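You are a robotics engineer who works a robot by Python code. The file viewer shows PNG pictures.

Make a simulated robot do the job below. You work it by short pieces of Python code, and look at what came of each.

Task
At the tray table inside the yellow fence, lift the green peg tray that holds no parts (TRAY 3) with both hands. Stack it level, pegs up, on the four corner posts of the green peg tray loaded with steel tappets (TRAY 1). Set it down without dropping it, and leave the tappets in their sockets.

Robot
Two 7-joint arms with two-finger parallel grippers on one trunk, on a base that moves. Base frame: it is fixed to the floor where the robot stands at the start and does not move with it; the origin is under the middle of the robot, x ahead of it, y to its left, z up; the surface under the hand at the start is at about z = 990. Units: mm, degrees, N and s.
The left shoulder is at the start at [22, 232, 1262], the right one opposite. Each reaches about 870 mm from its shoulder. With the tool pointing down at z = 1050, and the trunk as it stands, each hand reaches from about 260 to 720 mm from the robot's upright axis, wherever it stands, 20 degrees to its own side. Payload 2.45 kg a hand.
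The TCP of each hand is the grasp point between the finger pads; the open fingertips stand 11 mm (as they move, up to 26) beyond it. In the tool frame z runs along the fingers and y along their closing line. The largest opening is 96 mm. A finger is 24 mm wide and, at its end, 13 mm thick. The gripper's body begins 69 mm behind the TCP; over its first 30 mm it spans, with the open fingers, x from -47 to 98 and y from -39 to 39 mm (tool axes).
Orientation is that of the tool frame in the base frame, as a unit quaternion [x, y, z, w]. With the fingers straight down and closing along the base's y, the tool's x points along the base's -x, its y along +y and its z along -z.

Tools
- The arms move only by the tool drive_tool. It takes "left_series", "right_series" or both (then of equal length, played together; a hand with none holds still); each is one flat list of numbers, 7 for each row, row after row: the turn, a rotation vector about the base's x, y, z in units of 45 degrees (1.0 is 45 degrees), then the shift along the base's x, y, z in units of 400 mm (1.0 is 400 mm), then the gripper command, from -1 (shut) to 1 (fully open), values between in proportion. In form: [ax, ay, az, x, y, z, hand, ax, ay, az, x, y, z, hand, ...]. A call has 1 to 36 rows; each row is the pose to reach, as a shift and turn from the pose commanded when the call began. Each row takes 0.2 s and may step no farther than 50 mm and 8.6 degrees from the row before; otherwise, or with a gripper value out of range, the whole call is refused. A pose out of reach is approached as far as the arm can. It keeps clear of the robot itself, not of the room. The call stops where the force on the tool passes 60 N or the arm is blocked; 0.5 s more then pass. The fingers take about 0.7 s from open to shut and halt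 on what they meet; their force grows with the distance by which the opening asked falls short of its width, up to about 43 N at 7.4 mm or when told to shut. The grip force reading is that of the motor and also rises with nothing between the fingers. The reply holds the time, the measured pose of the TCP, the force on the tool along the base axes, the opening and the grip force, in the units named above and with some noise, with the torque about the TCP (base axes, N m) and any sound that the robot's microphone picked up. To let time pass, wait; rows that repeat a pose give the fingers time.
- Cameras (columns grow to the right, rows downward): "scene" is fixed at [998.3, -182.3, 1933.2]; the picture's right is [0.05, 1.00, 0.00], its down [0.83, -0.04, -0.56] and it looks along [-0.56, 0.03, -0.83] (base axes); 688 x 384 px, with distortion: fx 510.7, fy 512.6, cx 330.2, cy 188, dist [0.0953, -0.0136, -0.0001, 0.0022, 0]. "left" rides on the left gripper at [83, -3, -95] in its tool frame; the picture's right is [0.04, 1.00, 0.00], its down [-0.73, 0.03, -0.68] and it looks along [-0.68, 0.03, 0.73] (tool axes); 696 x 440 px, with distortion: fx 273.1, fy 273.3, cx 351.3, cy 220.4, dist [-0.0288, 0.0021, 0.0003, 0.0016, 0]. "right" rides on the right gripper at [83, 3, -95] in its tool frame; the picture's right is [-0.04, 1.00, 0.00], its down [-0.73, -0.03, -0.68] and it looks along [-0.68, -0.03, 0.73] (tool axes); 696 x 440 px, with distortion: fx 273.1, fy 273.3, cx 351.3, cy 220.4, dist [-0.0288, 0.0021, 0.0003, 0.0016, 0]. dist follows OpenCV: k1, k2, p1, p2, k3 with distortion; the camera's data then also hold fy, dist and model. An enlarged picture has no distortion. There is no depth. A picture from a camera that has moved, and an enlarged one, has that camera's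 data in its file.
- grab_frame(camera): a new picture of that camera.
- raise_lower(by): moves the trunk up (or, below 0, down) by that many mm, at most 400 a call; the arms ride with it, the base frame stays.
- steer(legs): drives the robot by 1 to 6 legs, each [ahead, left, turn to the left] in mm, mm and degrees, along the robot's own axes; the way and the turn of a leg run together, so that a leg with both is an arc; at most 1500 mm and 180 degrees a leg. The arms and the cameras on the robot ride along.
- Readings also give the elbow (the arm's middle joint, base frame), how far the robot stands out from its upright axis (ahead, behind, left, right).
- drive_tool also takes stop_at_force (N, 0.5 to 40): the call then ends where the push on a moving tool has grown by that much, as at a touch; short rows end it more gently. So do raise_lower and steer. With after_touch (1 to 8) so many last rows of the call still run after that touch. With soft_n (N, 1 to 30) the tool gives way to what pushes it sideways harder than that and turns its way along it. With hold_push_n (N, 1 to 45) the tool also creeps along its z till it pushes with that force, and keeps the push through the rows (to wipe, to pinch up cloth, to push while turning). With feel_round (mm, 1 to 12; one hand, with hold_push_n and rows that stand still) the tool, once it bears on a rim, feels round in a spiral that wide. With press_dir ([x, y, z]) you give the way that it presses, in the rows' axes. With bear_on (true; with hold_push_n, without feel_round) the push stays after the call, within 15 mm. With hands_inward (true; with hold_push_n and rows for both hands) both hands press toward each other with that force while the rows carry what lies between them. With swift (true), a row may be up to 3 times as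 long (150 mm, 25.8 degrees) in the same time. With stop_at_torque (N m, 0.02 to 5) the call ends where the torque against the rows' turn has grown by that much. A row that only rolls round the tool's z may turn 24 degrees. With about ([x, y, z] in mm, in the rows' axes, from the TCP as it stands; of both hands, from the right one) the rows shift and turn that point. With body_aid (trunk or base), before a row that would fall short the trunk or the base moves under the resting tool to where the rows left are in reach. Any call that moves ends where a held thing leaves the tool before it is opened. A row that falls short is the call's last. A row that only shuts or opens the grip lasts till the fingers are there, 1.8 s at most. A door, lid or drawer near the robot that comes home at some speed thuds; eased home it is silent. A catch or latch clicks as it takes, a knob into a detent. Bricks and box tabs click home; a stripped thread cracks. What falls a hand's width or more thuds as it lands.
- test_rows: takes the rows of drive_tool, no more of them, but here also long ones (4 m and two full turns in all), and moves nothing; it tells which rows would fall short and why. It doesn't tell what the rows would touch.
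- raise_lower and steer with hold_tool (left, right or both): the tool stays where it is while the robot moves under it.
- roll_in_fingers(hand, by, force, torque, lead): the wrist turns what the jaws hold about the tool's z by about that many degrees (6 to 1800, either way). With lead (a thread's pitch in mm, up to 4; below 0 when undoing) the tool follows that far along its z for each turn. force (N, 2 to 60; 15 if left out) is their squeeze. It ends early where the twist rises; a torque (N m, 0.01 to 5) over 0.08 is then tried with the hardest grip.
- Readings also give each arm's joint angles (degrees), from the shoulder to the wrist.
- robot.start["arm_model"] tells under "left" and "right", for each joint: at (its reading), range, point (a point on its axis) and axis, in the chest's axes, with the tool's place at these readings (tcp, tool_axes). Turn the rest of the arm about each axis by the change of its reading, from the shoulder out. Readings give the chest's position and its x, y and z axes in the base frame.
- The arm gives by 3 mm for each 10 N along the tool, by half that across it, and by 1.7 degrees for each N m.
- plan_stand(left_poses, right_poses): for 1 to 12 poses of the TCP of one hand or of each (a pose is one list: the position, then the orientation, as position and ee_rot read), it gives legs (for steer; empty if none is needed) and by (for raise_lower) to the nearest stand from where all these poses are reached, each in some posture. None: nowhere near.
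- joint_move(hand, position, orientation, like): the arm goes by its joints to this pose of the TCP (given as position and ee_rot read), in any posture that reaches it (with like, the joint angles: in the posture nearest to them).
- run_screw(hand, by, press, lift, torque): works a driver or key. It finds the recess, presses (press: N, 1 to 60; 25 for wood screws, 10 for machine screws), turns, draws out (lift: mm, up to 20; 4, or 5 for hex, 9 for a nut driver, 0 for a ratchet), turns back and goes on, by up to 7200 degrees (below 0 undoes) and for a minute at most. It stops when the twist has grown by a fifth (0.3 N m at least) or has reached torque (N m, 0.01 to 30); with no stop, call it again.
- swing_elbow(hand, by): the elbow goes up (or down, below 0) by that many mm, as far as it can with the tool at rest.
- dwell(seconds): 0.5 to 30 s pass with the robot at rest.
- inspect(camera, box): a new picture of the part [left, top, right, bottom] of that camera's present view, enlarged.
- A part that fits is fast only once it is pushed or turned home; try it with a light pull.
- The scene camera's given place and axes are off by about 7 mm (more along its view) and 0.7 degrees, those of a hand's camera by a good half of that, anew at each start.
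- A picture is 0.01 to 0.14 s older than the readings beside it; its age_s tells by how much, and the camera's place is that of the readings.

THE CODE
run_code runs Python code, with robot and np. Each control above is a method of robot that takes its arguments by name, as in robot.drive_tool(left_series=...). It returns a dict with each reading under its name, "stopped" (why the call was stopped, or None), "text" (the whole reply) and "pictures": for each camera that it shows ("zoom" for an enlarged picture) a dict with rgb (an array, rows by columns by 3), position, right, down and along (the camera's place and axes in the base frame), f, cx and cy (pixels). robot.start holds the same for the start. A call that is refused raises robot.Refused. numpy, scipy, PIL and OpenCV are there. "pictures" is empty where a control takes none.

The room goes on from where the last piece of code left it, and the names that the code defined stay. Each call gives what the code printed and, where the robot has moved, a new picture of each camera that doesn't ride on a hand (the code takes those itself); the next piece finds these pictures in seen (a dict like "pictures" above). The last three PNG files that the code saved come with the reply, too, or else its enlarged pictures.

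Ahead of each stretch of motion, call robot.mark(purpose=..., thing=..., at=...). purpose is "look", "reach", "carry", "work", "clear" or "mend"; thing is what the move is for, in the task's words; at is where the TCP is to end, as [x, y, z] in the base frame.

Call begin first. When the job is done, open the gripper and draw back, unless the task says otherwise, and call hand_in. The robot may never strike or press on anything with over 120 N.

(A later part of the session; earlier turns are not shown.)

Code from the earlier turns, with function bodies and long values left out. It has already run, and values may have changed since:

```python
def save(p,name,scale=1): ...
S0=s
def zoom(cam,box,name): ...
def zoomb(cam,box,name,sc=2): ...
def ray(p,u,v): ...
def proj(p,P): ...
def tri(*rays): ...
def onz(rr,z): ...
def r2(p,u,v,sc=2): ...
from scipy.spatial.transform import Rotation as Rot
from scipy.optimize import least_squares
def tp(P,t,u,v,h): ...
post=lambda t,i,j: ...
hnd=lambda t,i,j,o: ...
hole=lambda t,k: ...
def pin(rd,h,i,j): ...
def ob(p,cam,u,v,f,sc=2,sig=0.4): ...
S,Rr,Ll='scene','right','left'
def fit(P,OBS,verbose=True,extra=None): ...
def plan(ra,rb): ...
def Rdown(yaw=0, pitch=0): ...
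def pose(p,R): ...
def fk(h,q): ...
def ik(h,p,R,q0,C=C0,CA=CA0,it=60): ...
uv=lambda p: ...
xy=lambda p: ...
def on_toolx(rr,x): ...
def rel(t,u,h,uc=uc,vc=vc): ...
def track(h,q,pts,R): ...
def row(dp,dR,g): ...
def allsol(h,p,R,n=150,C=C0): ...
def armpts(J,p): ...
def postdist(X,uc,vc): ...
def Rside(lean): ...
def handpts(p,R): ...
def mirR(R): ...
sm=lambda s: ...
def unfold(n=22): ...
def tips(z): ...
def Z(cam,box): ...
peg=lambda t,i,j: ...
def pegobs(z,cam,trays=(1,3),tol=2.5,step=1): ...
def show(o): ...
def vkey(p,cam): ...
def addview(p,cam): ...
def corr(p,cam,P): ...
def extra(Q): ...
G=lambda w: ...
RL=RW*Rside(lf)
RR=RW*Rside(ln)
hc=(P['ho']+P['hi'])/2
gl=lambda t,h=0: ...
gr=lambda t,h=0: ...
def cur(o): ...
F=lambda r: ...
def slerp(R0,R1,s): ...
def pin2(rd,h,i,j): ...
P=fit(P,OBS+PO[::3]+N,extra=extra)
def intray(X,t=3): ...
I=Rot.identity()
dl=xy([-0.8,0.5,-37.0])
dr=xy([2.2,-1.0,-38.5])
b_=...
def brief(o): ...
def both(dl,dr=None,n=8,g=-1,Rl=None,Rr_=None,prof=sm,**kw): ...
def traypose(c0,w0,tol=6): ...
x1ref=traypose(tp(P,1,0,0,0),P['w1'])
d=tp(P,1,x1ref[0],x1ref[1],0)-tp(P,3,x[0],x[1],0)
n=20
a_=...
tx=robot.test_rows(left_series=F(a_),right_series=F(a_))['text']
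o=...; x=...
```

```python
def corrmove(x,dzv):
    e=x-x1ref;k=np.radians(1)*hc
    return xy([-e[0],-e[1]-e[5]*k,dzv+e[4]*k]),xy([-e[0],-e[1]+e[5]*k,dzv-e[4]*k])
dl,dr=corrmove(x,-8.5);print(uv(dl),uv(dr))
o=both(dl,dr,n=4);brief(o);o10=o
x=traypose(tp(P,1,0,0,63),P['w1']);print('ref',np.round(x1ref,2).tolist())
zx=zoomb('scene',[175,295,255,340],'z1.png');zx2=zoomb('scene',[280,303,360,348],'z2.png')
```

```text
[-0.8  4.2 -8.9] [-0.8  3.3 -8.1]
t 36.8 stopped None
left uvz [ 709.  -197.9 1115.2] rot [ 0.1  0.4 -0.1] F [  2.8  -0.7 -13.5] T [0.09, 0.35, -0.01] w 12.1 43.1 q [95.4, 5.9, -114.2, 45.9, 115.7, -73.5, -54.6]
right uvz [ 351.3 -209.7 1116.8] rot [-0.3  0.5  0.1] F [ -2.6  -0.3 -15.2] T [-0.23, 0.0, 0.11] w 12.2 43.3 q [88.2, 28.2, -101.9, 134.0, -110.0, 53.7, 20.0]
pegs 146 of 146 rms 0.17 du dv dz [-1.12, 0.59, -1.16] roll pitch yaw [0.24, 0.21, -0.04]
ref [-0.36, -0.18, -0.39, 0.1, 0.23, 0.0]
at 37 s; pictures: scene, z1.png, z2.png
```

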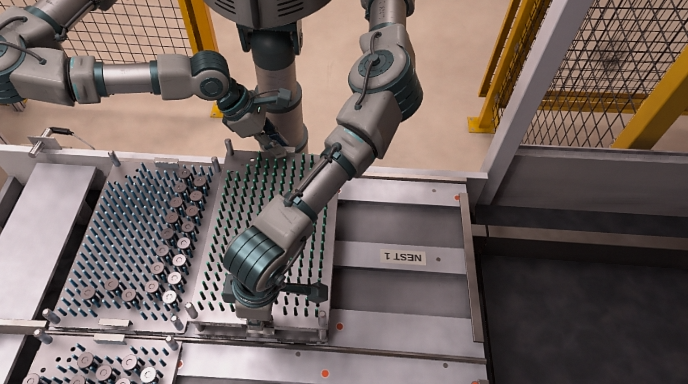

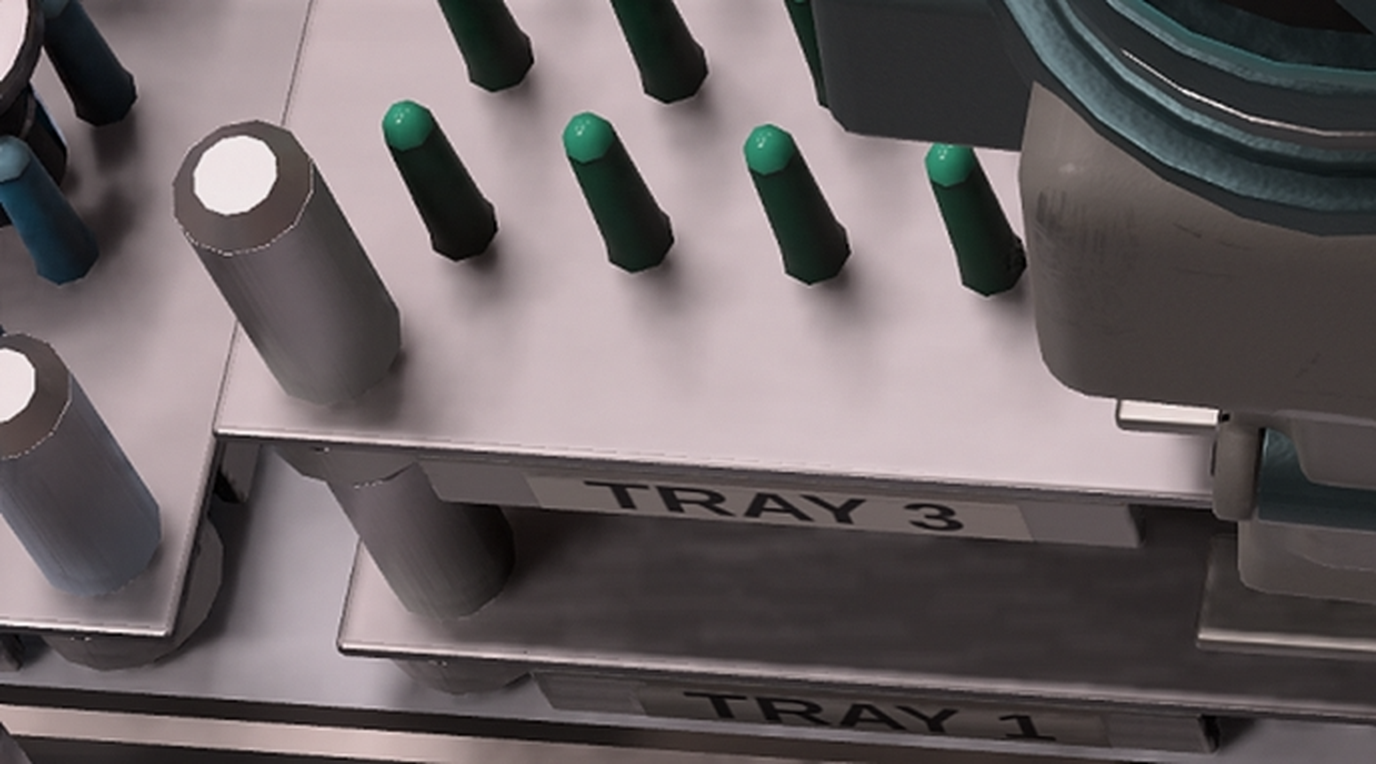

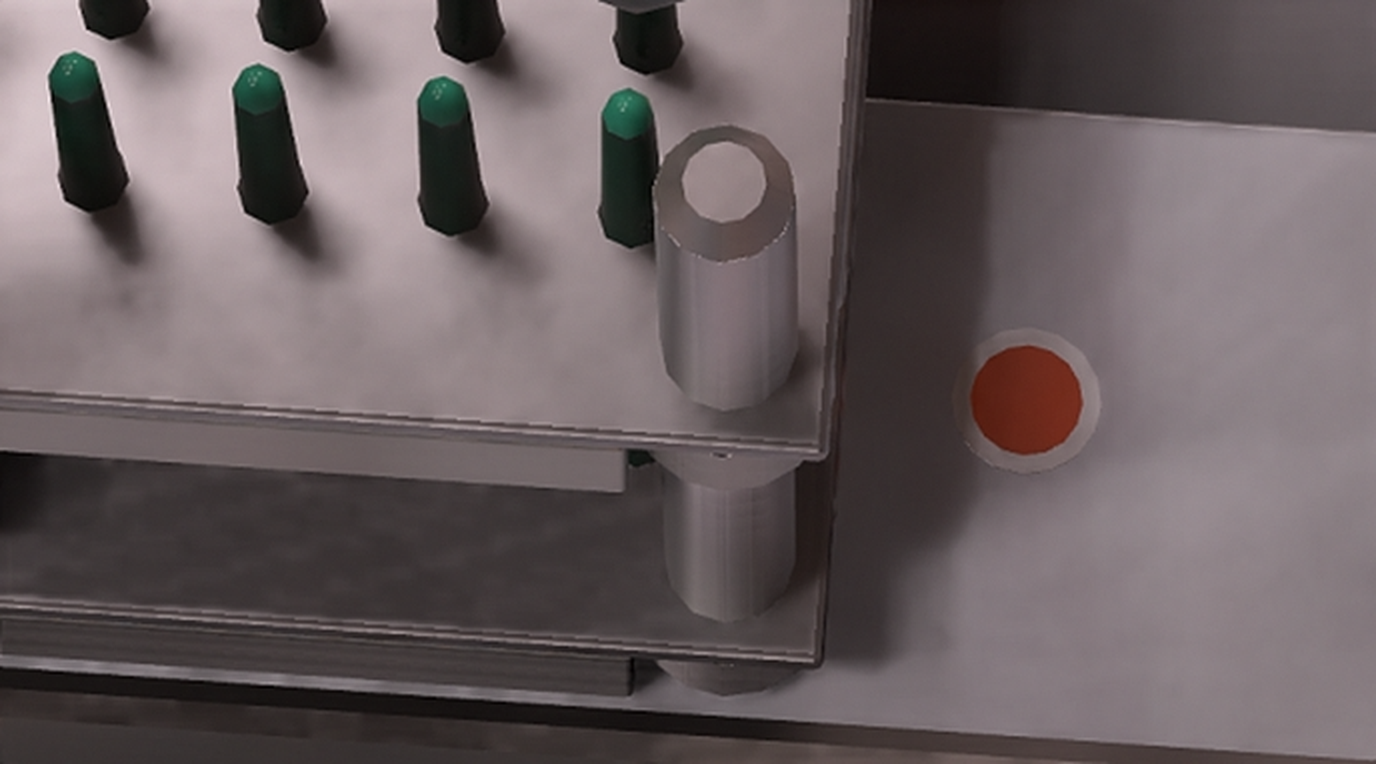

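```python
a_=[]
for k in range(1,13):
    t_=min(1,k/2);a_+=row(xy([0.5*t_,-0.5*t_,-1.5*k]),I,-1)
o=robot.drive_tool(left_series=F(a_),right_series=F(a_),stop_at_force=9);brief(o);o11=o
hz=(o['left_position'][2]+o['right_position'][2]-o10['left_position'][2]-o10['right_position'][2])/2+62.2;print(hz)
x=traypose(tp(P,1,0,0,round(hz)),P['w1']);print('ref',np.round(x1ref,2).tolist())
zx=zoomb('scene',[175,295,255,340],'z1.png');zx2=zoomb('scene',[280,303,360,348],'z2.png')
```

```text
t 39.5 stopped None
left uvz [ 710.9 -199.1 1099.7] rot [-0.1  0.2 -0.2] F [ 4.2 -0.2 -8.6] T [0.11, 0.38, 0.02] w 12.1 43.0 q [93.7, 5.5, -113.9, 44.6, 114.9, -72.6, -55.1]
right uvz [ 351.8 -211.3 1101.7] rot [-0.2  0.3  0.3] F [ -3.2   1.6 -10.1] T [-0.32, 0.0, 0.08] w 12.2 42.9 q [86.2, 28.3, -103.1, 133.2, -112.5, 53.2, 19.6]
46.90000000000005
pegs 151 of 151 rms 0.19 du dv dz [-0.51, -0.49, -0.22] roll pitch yaw [0.05, 0.11, -0.01]
ref [-0.36, -0.18, -0.39, 0.1, 0.23, 0.0]
at 40 s; pictures: scene, z1.png, z2.png
```

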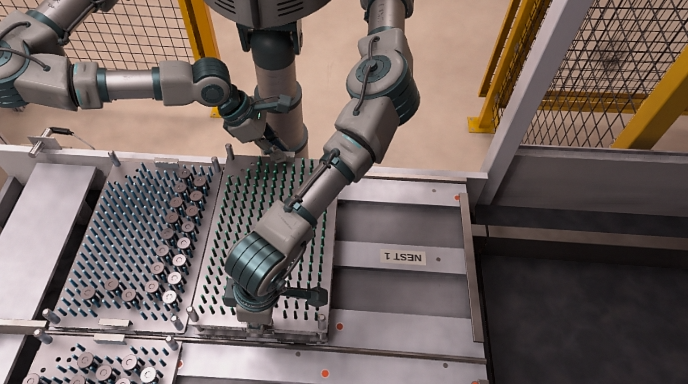

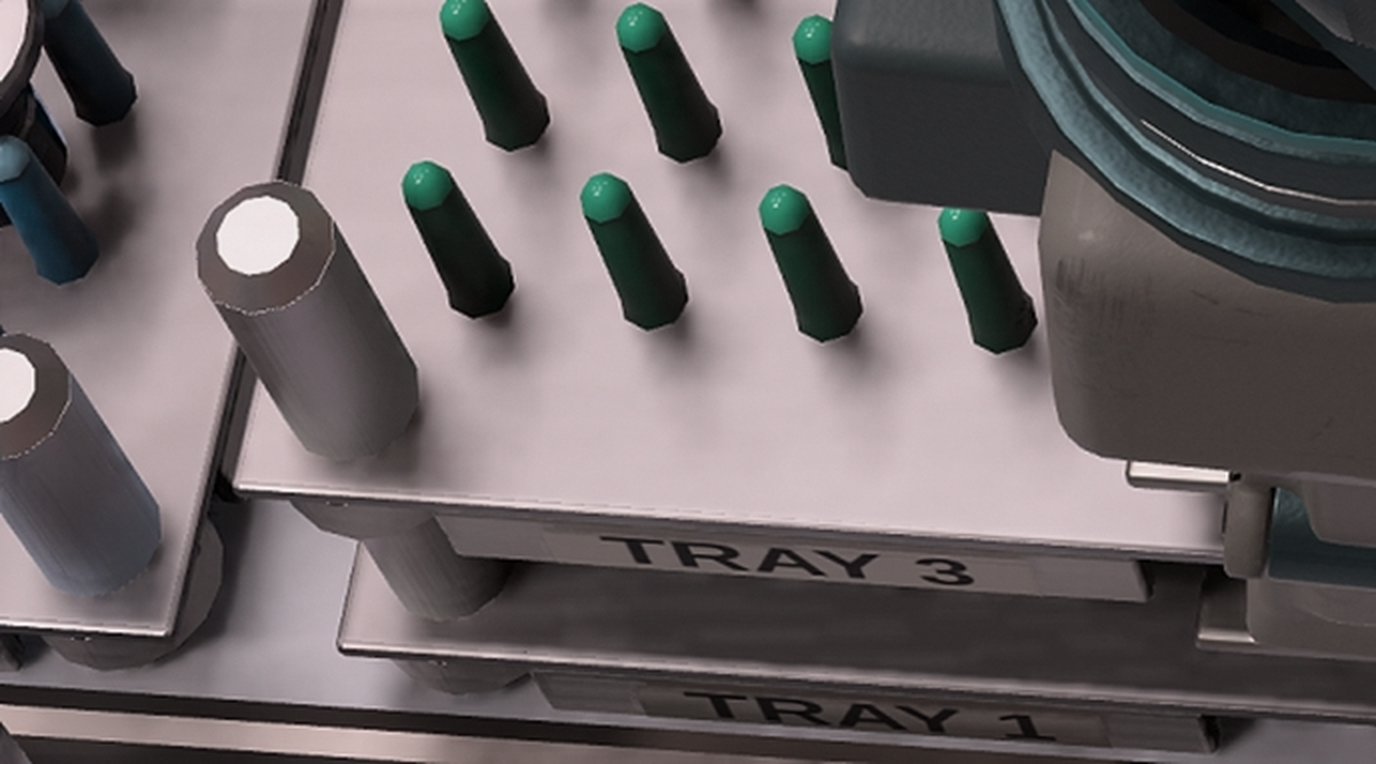

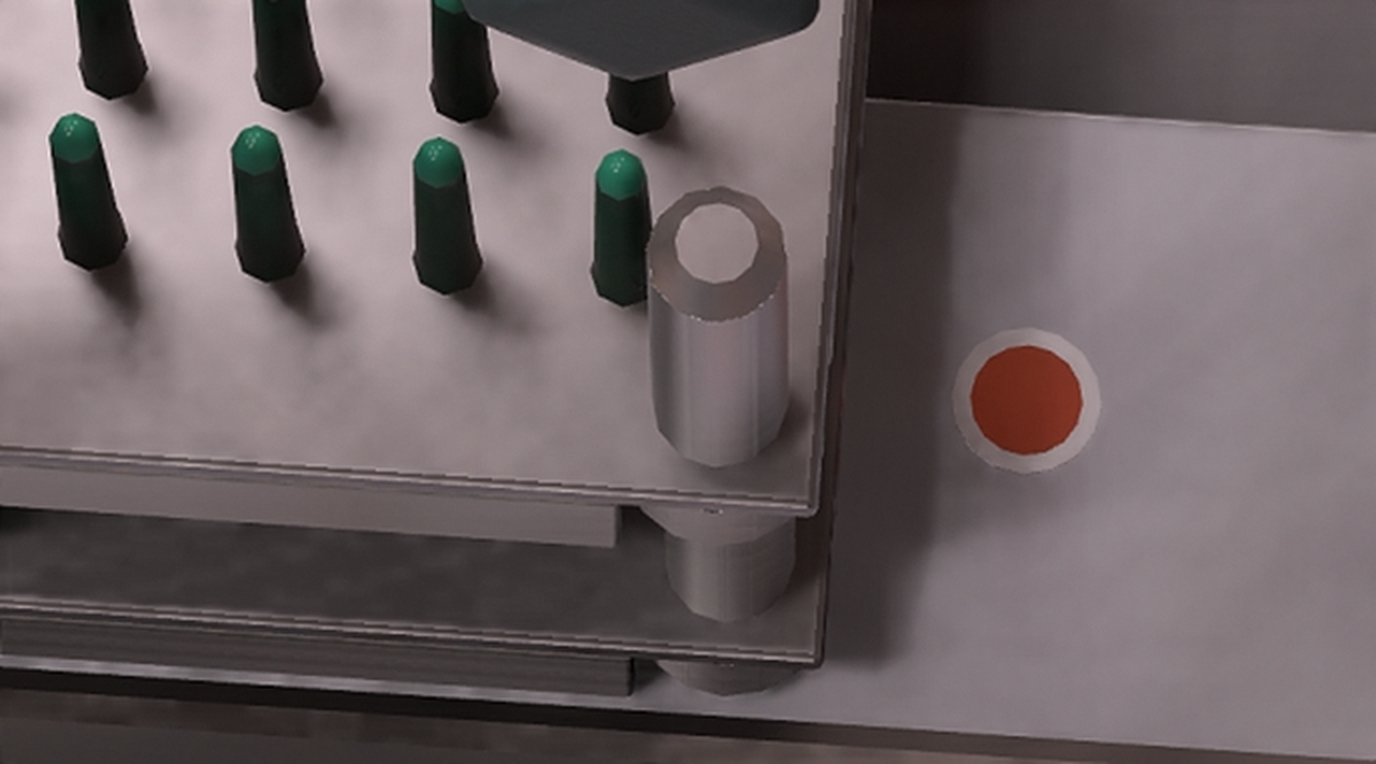

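```python
o=both([0,0,-3.5],n=3,stop_at_force=14);brief(o);o12=o
x=traypose(tp(P,1,0,0,47),P['w1']);print('ref',np.round(x1ref,2).tolist())
```

```text
t 40.3 stopped None
left uvz [ 710.8 -199.1 1099.7] rot [-0.2  0.1 -0.2] F [ 5.6 -0.5 -3.2] T [0.05, 0.38, -0.03] w 12.1 43.5 q [93.5, 5.3, -113.8, 44.1, 114.8, -72.7, -55.4]
right uvz [ 351.8 -211.4 1101.6] rot [0.2 0.3 0.3] F [-2.3  1.6  2.6] T [-0.09, 0.03, 0.09] w 12.2 43.3 q [85.9, 28.6, -103.1, 133.2, -112.8, 52.8, 19.2]
pegs 150 of 150 rms 0.20 du dv dz [-0.53, -0.51, -0.25] roll pitch yaw [0.04, 0.13, -0.01]
ref [-0.36, -0.18, -0.39, 0.1, 0.23, 0.0]
at 40 s; pictures: scene, 163_zoom.png, 164_zoom.png, 165_zoom.png
```

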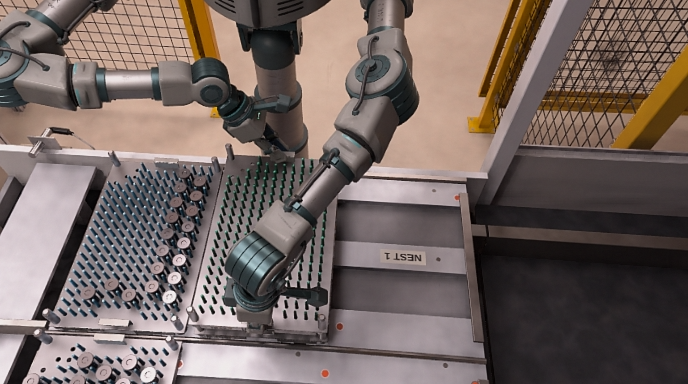

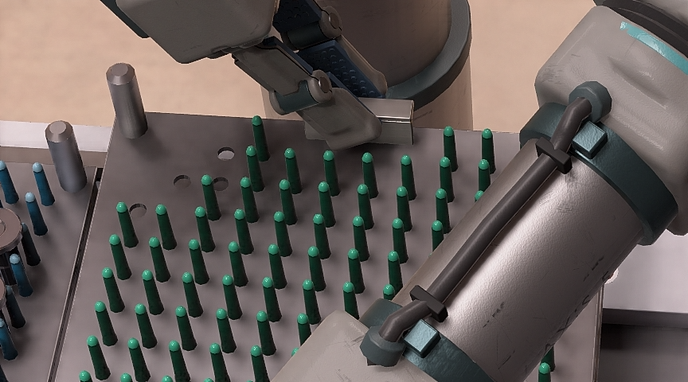

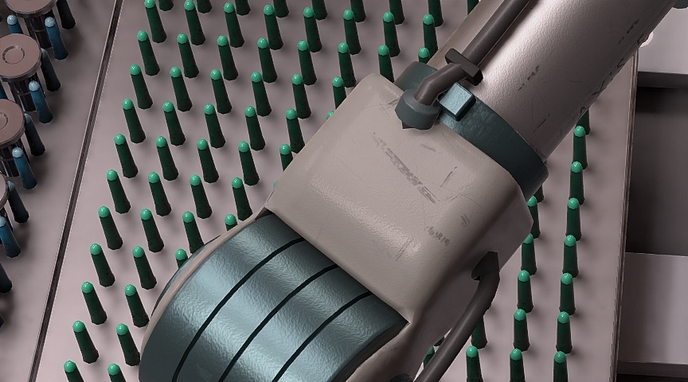

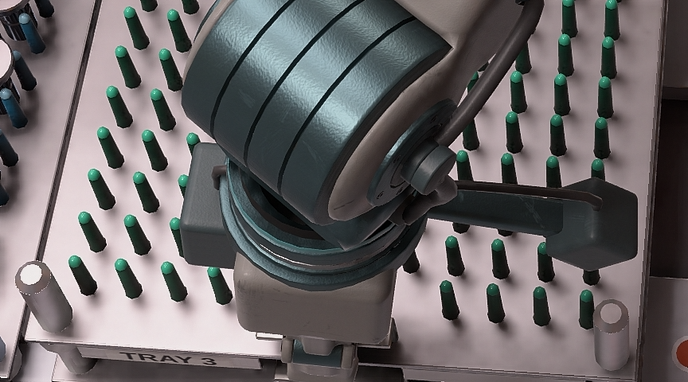

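```python
pl0,Rl0,pr0,Rr0=cur(o12)
dl=xy([-30,90,140]);dr=xy([0,-30,140])
a_=[];b_=[];n=12
for k in range(1,n+1):
    s_=sm(k/n);t_=sm(max(0,(k-4)/8));g=G(24)+(1-G(24))*min(1,max(0,(k-5)/5))
    a_+=row(dl*[t_,t_,s_],I,g);b_+=row(dr*[t_,t_,s_],I,g)
tx=robot.test_rows(left_series=F(a_),right_series=F(b_))['text'];print(tx)
robot.mark(purpose='clear',thing='TRAY 3',at=F(pr0+dr))
o=robot.drive_tool(left_series=[0,0,0,0,0,0,G(24)],right_series=[0,0,0,0,0,0,G(24)]);brief(o)
if tx.startswith('every') and min(o['left_gripper_width'],o['right_gripper_width'])>20:
    o=robot.drive_tool(left_series=F(a_),right_series=F(b_));brief(o);o13=o
x=traypose(tp(P,1,0,0,47),P['w1']);print('ref',np.round(x1ref,2).tolist())
zx=zoomb('scene',[170,270,350,370],'z1.png')
zz=zoomb('left',[0,0,460,290],'z2.png')
save(robot.grab_frame(camera='right')['pictures']['right'],'r1.png',2)
```

```text
every row is in reach
t 43.3 stopped None
left uvz [ 710.  -195.1 1097.4] rot [-0.2 -0.   0.2] F [ 0.2  0.2 -0.1] T [0.01, 0.01, 0.01] w 23.4 0.0 q [93.3, 5.8, -113.5, 44.4, 114.2, -72.6, -55.3]
right uvz [ 352.4 -208.8 1099.8] rot [-0.2  0.   0.1] F [-0.2  0.6 -0.5] T [0.01, -0.02, -0.01] w 24.1 0.0 q [85.7, 28.1, -103.0, 132.8, -113.2, 53.3, 19.7]
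t 46.8 stopped None
left uvz [ 681.4 -105.2 1232.9] rot [-0.1 -0.3 -0.3] F [-1.2  0.6  1.4] T [-0.05, -0.02, 0.0] w 96.0 0.1 q [108.6, 22.8, -112.1, 64.1, 116.5, -80.8, -53.5]
right uvz [ 354.3 -238.2 1235.5] rot [0.1 0.3 0.1] F [ 0.1  0.7 -0.7] T [-0.02, -0.01, 0.03] w 96.2 0.1 q [99.9, 35.2, -88.8, 136.8, -85.8, 59.5, 13.0]
pegs 207 of 207 rms 0.13 du dv dz [-0.15, -0.15, 0.13] roll pitch yaw [-0.0, 0.11, 0.18]
ref [-0.36, -0.18, -0.39, 0.1, 0.23, 0.0]
at 47 s; pictures: scene, z1.png, z2.png, r1.png
```

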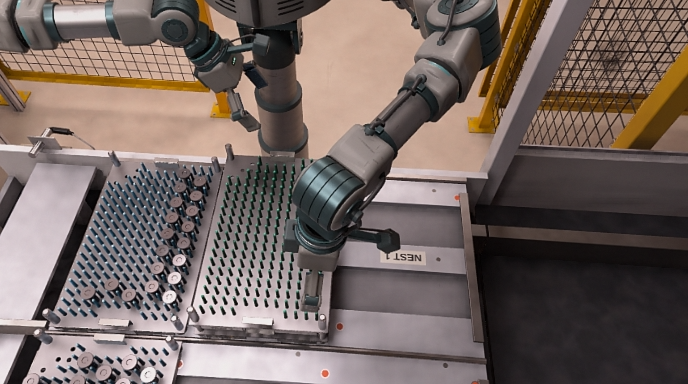

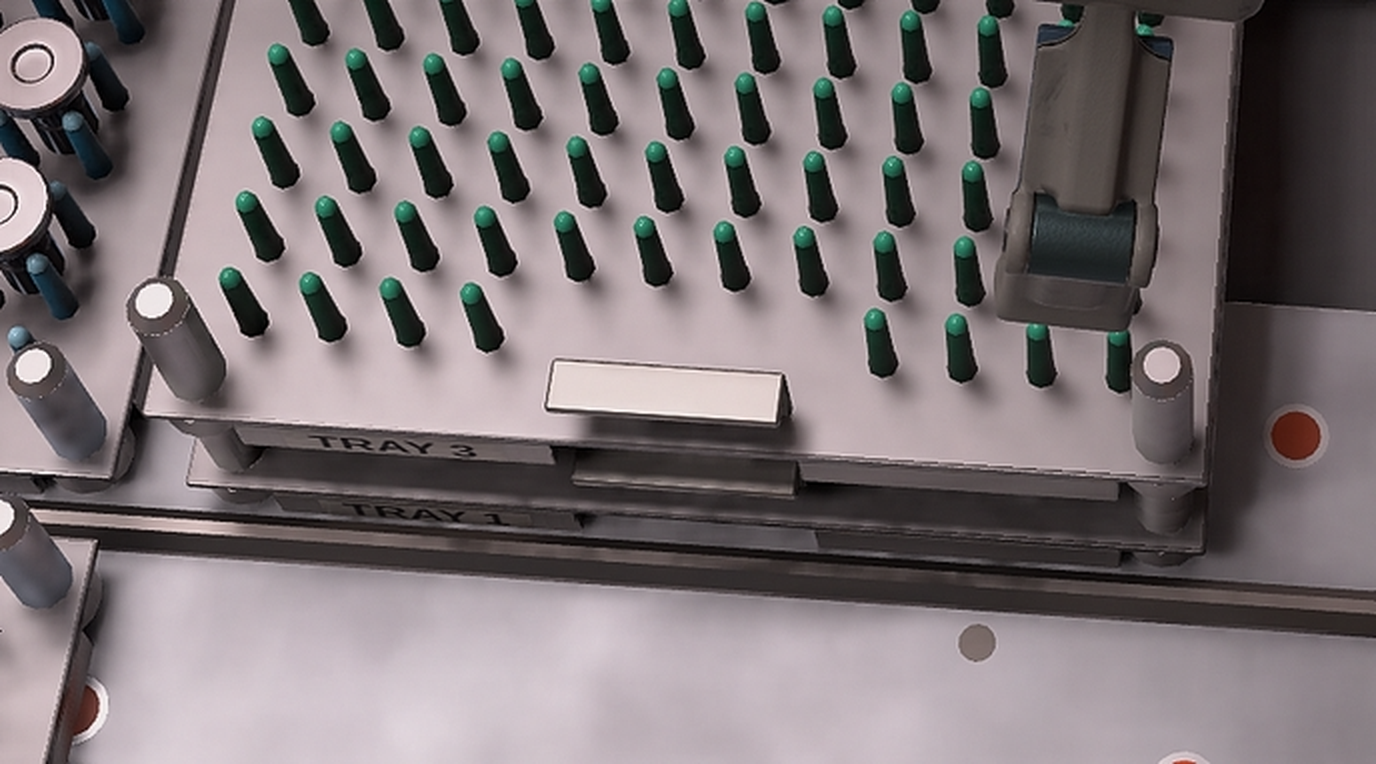

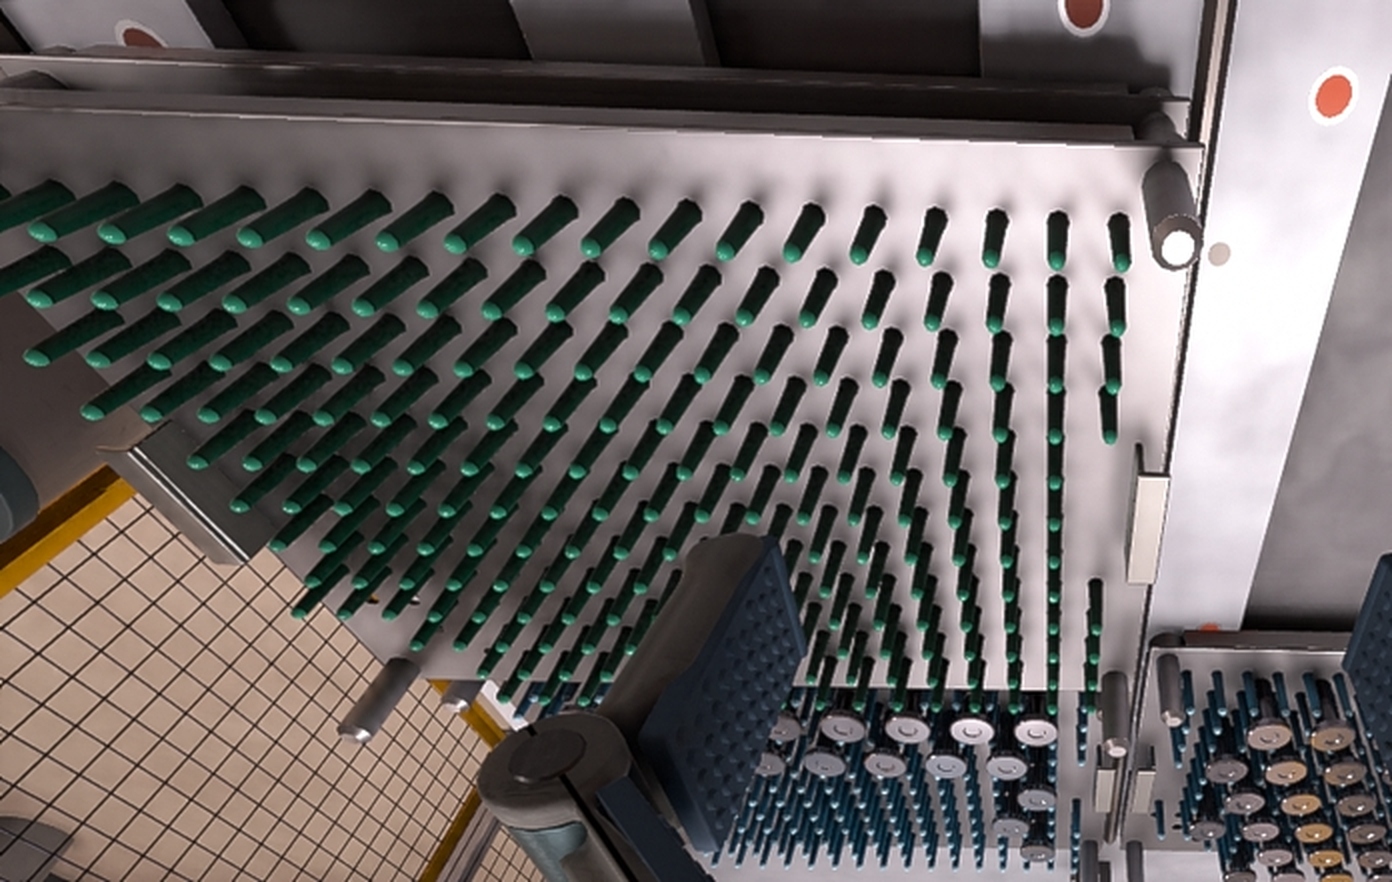

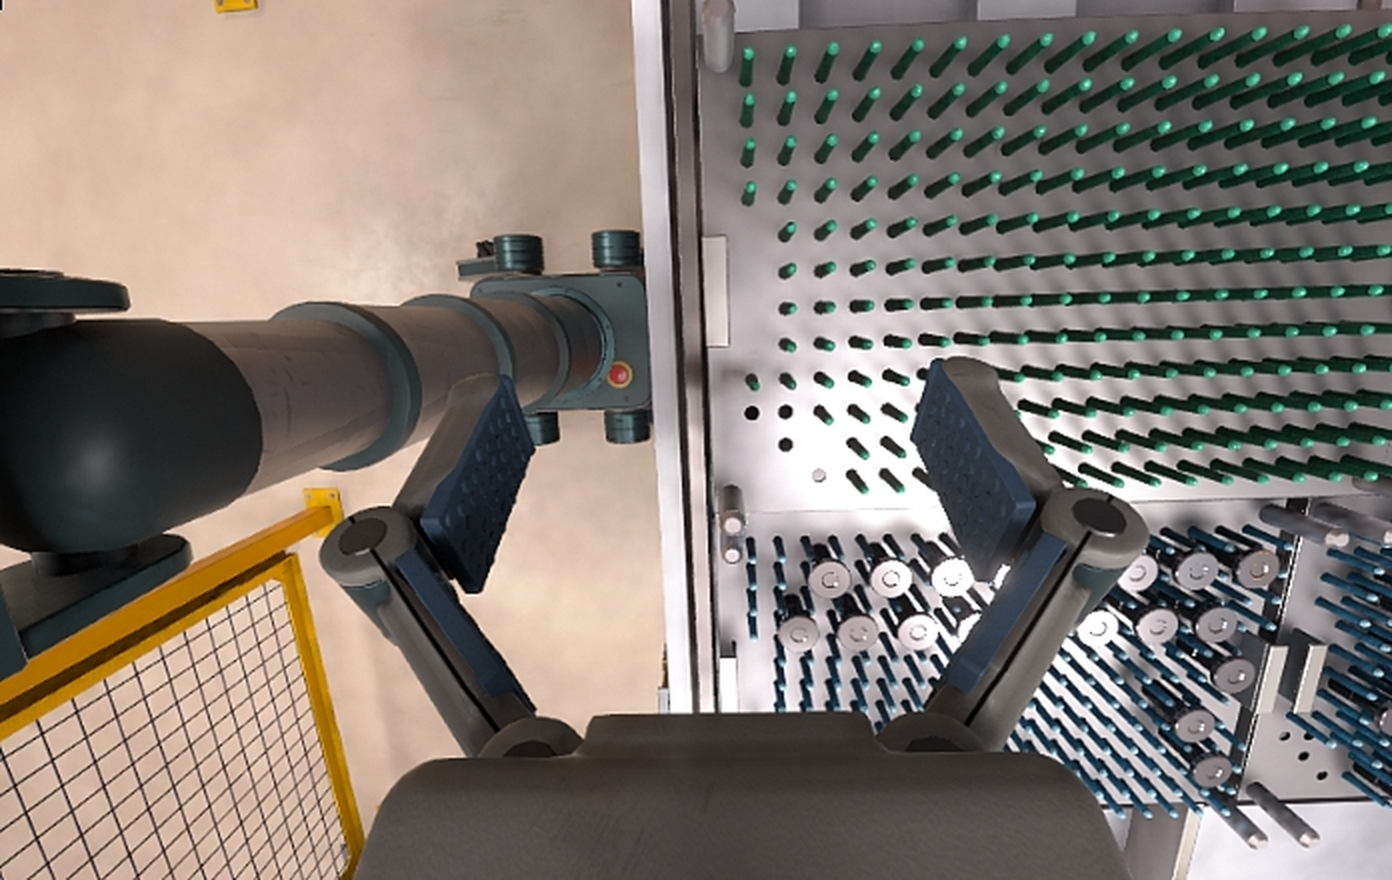

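Request:
hand_in()

```text
Handed in.
```

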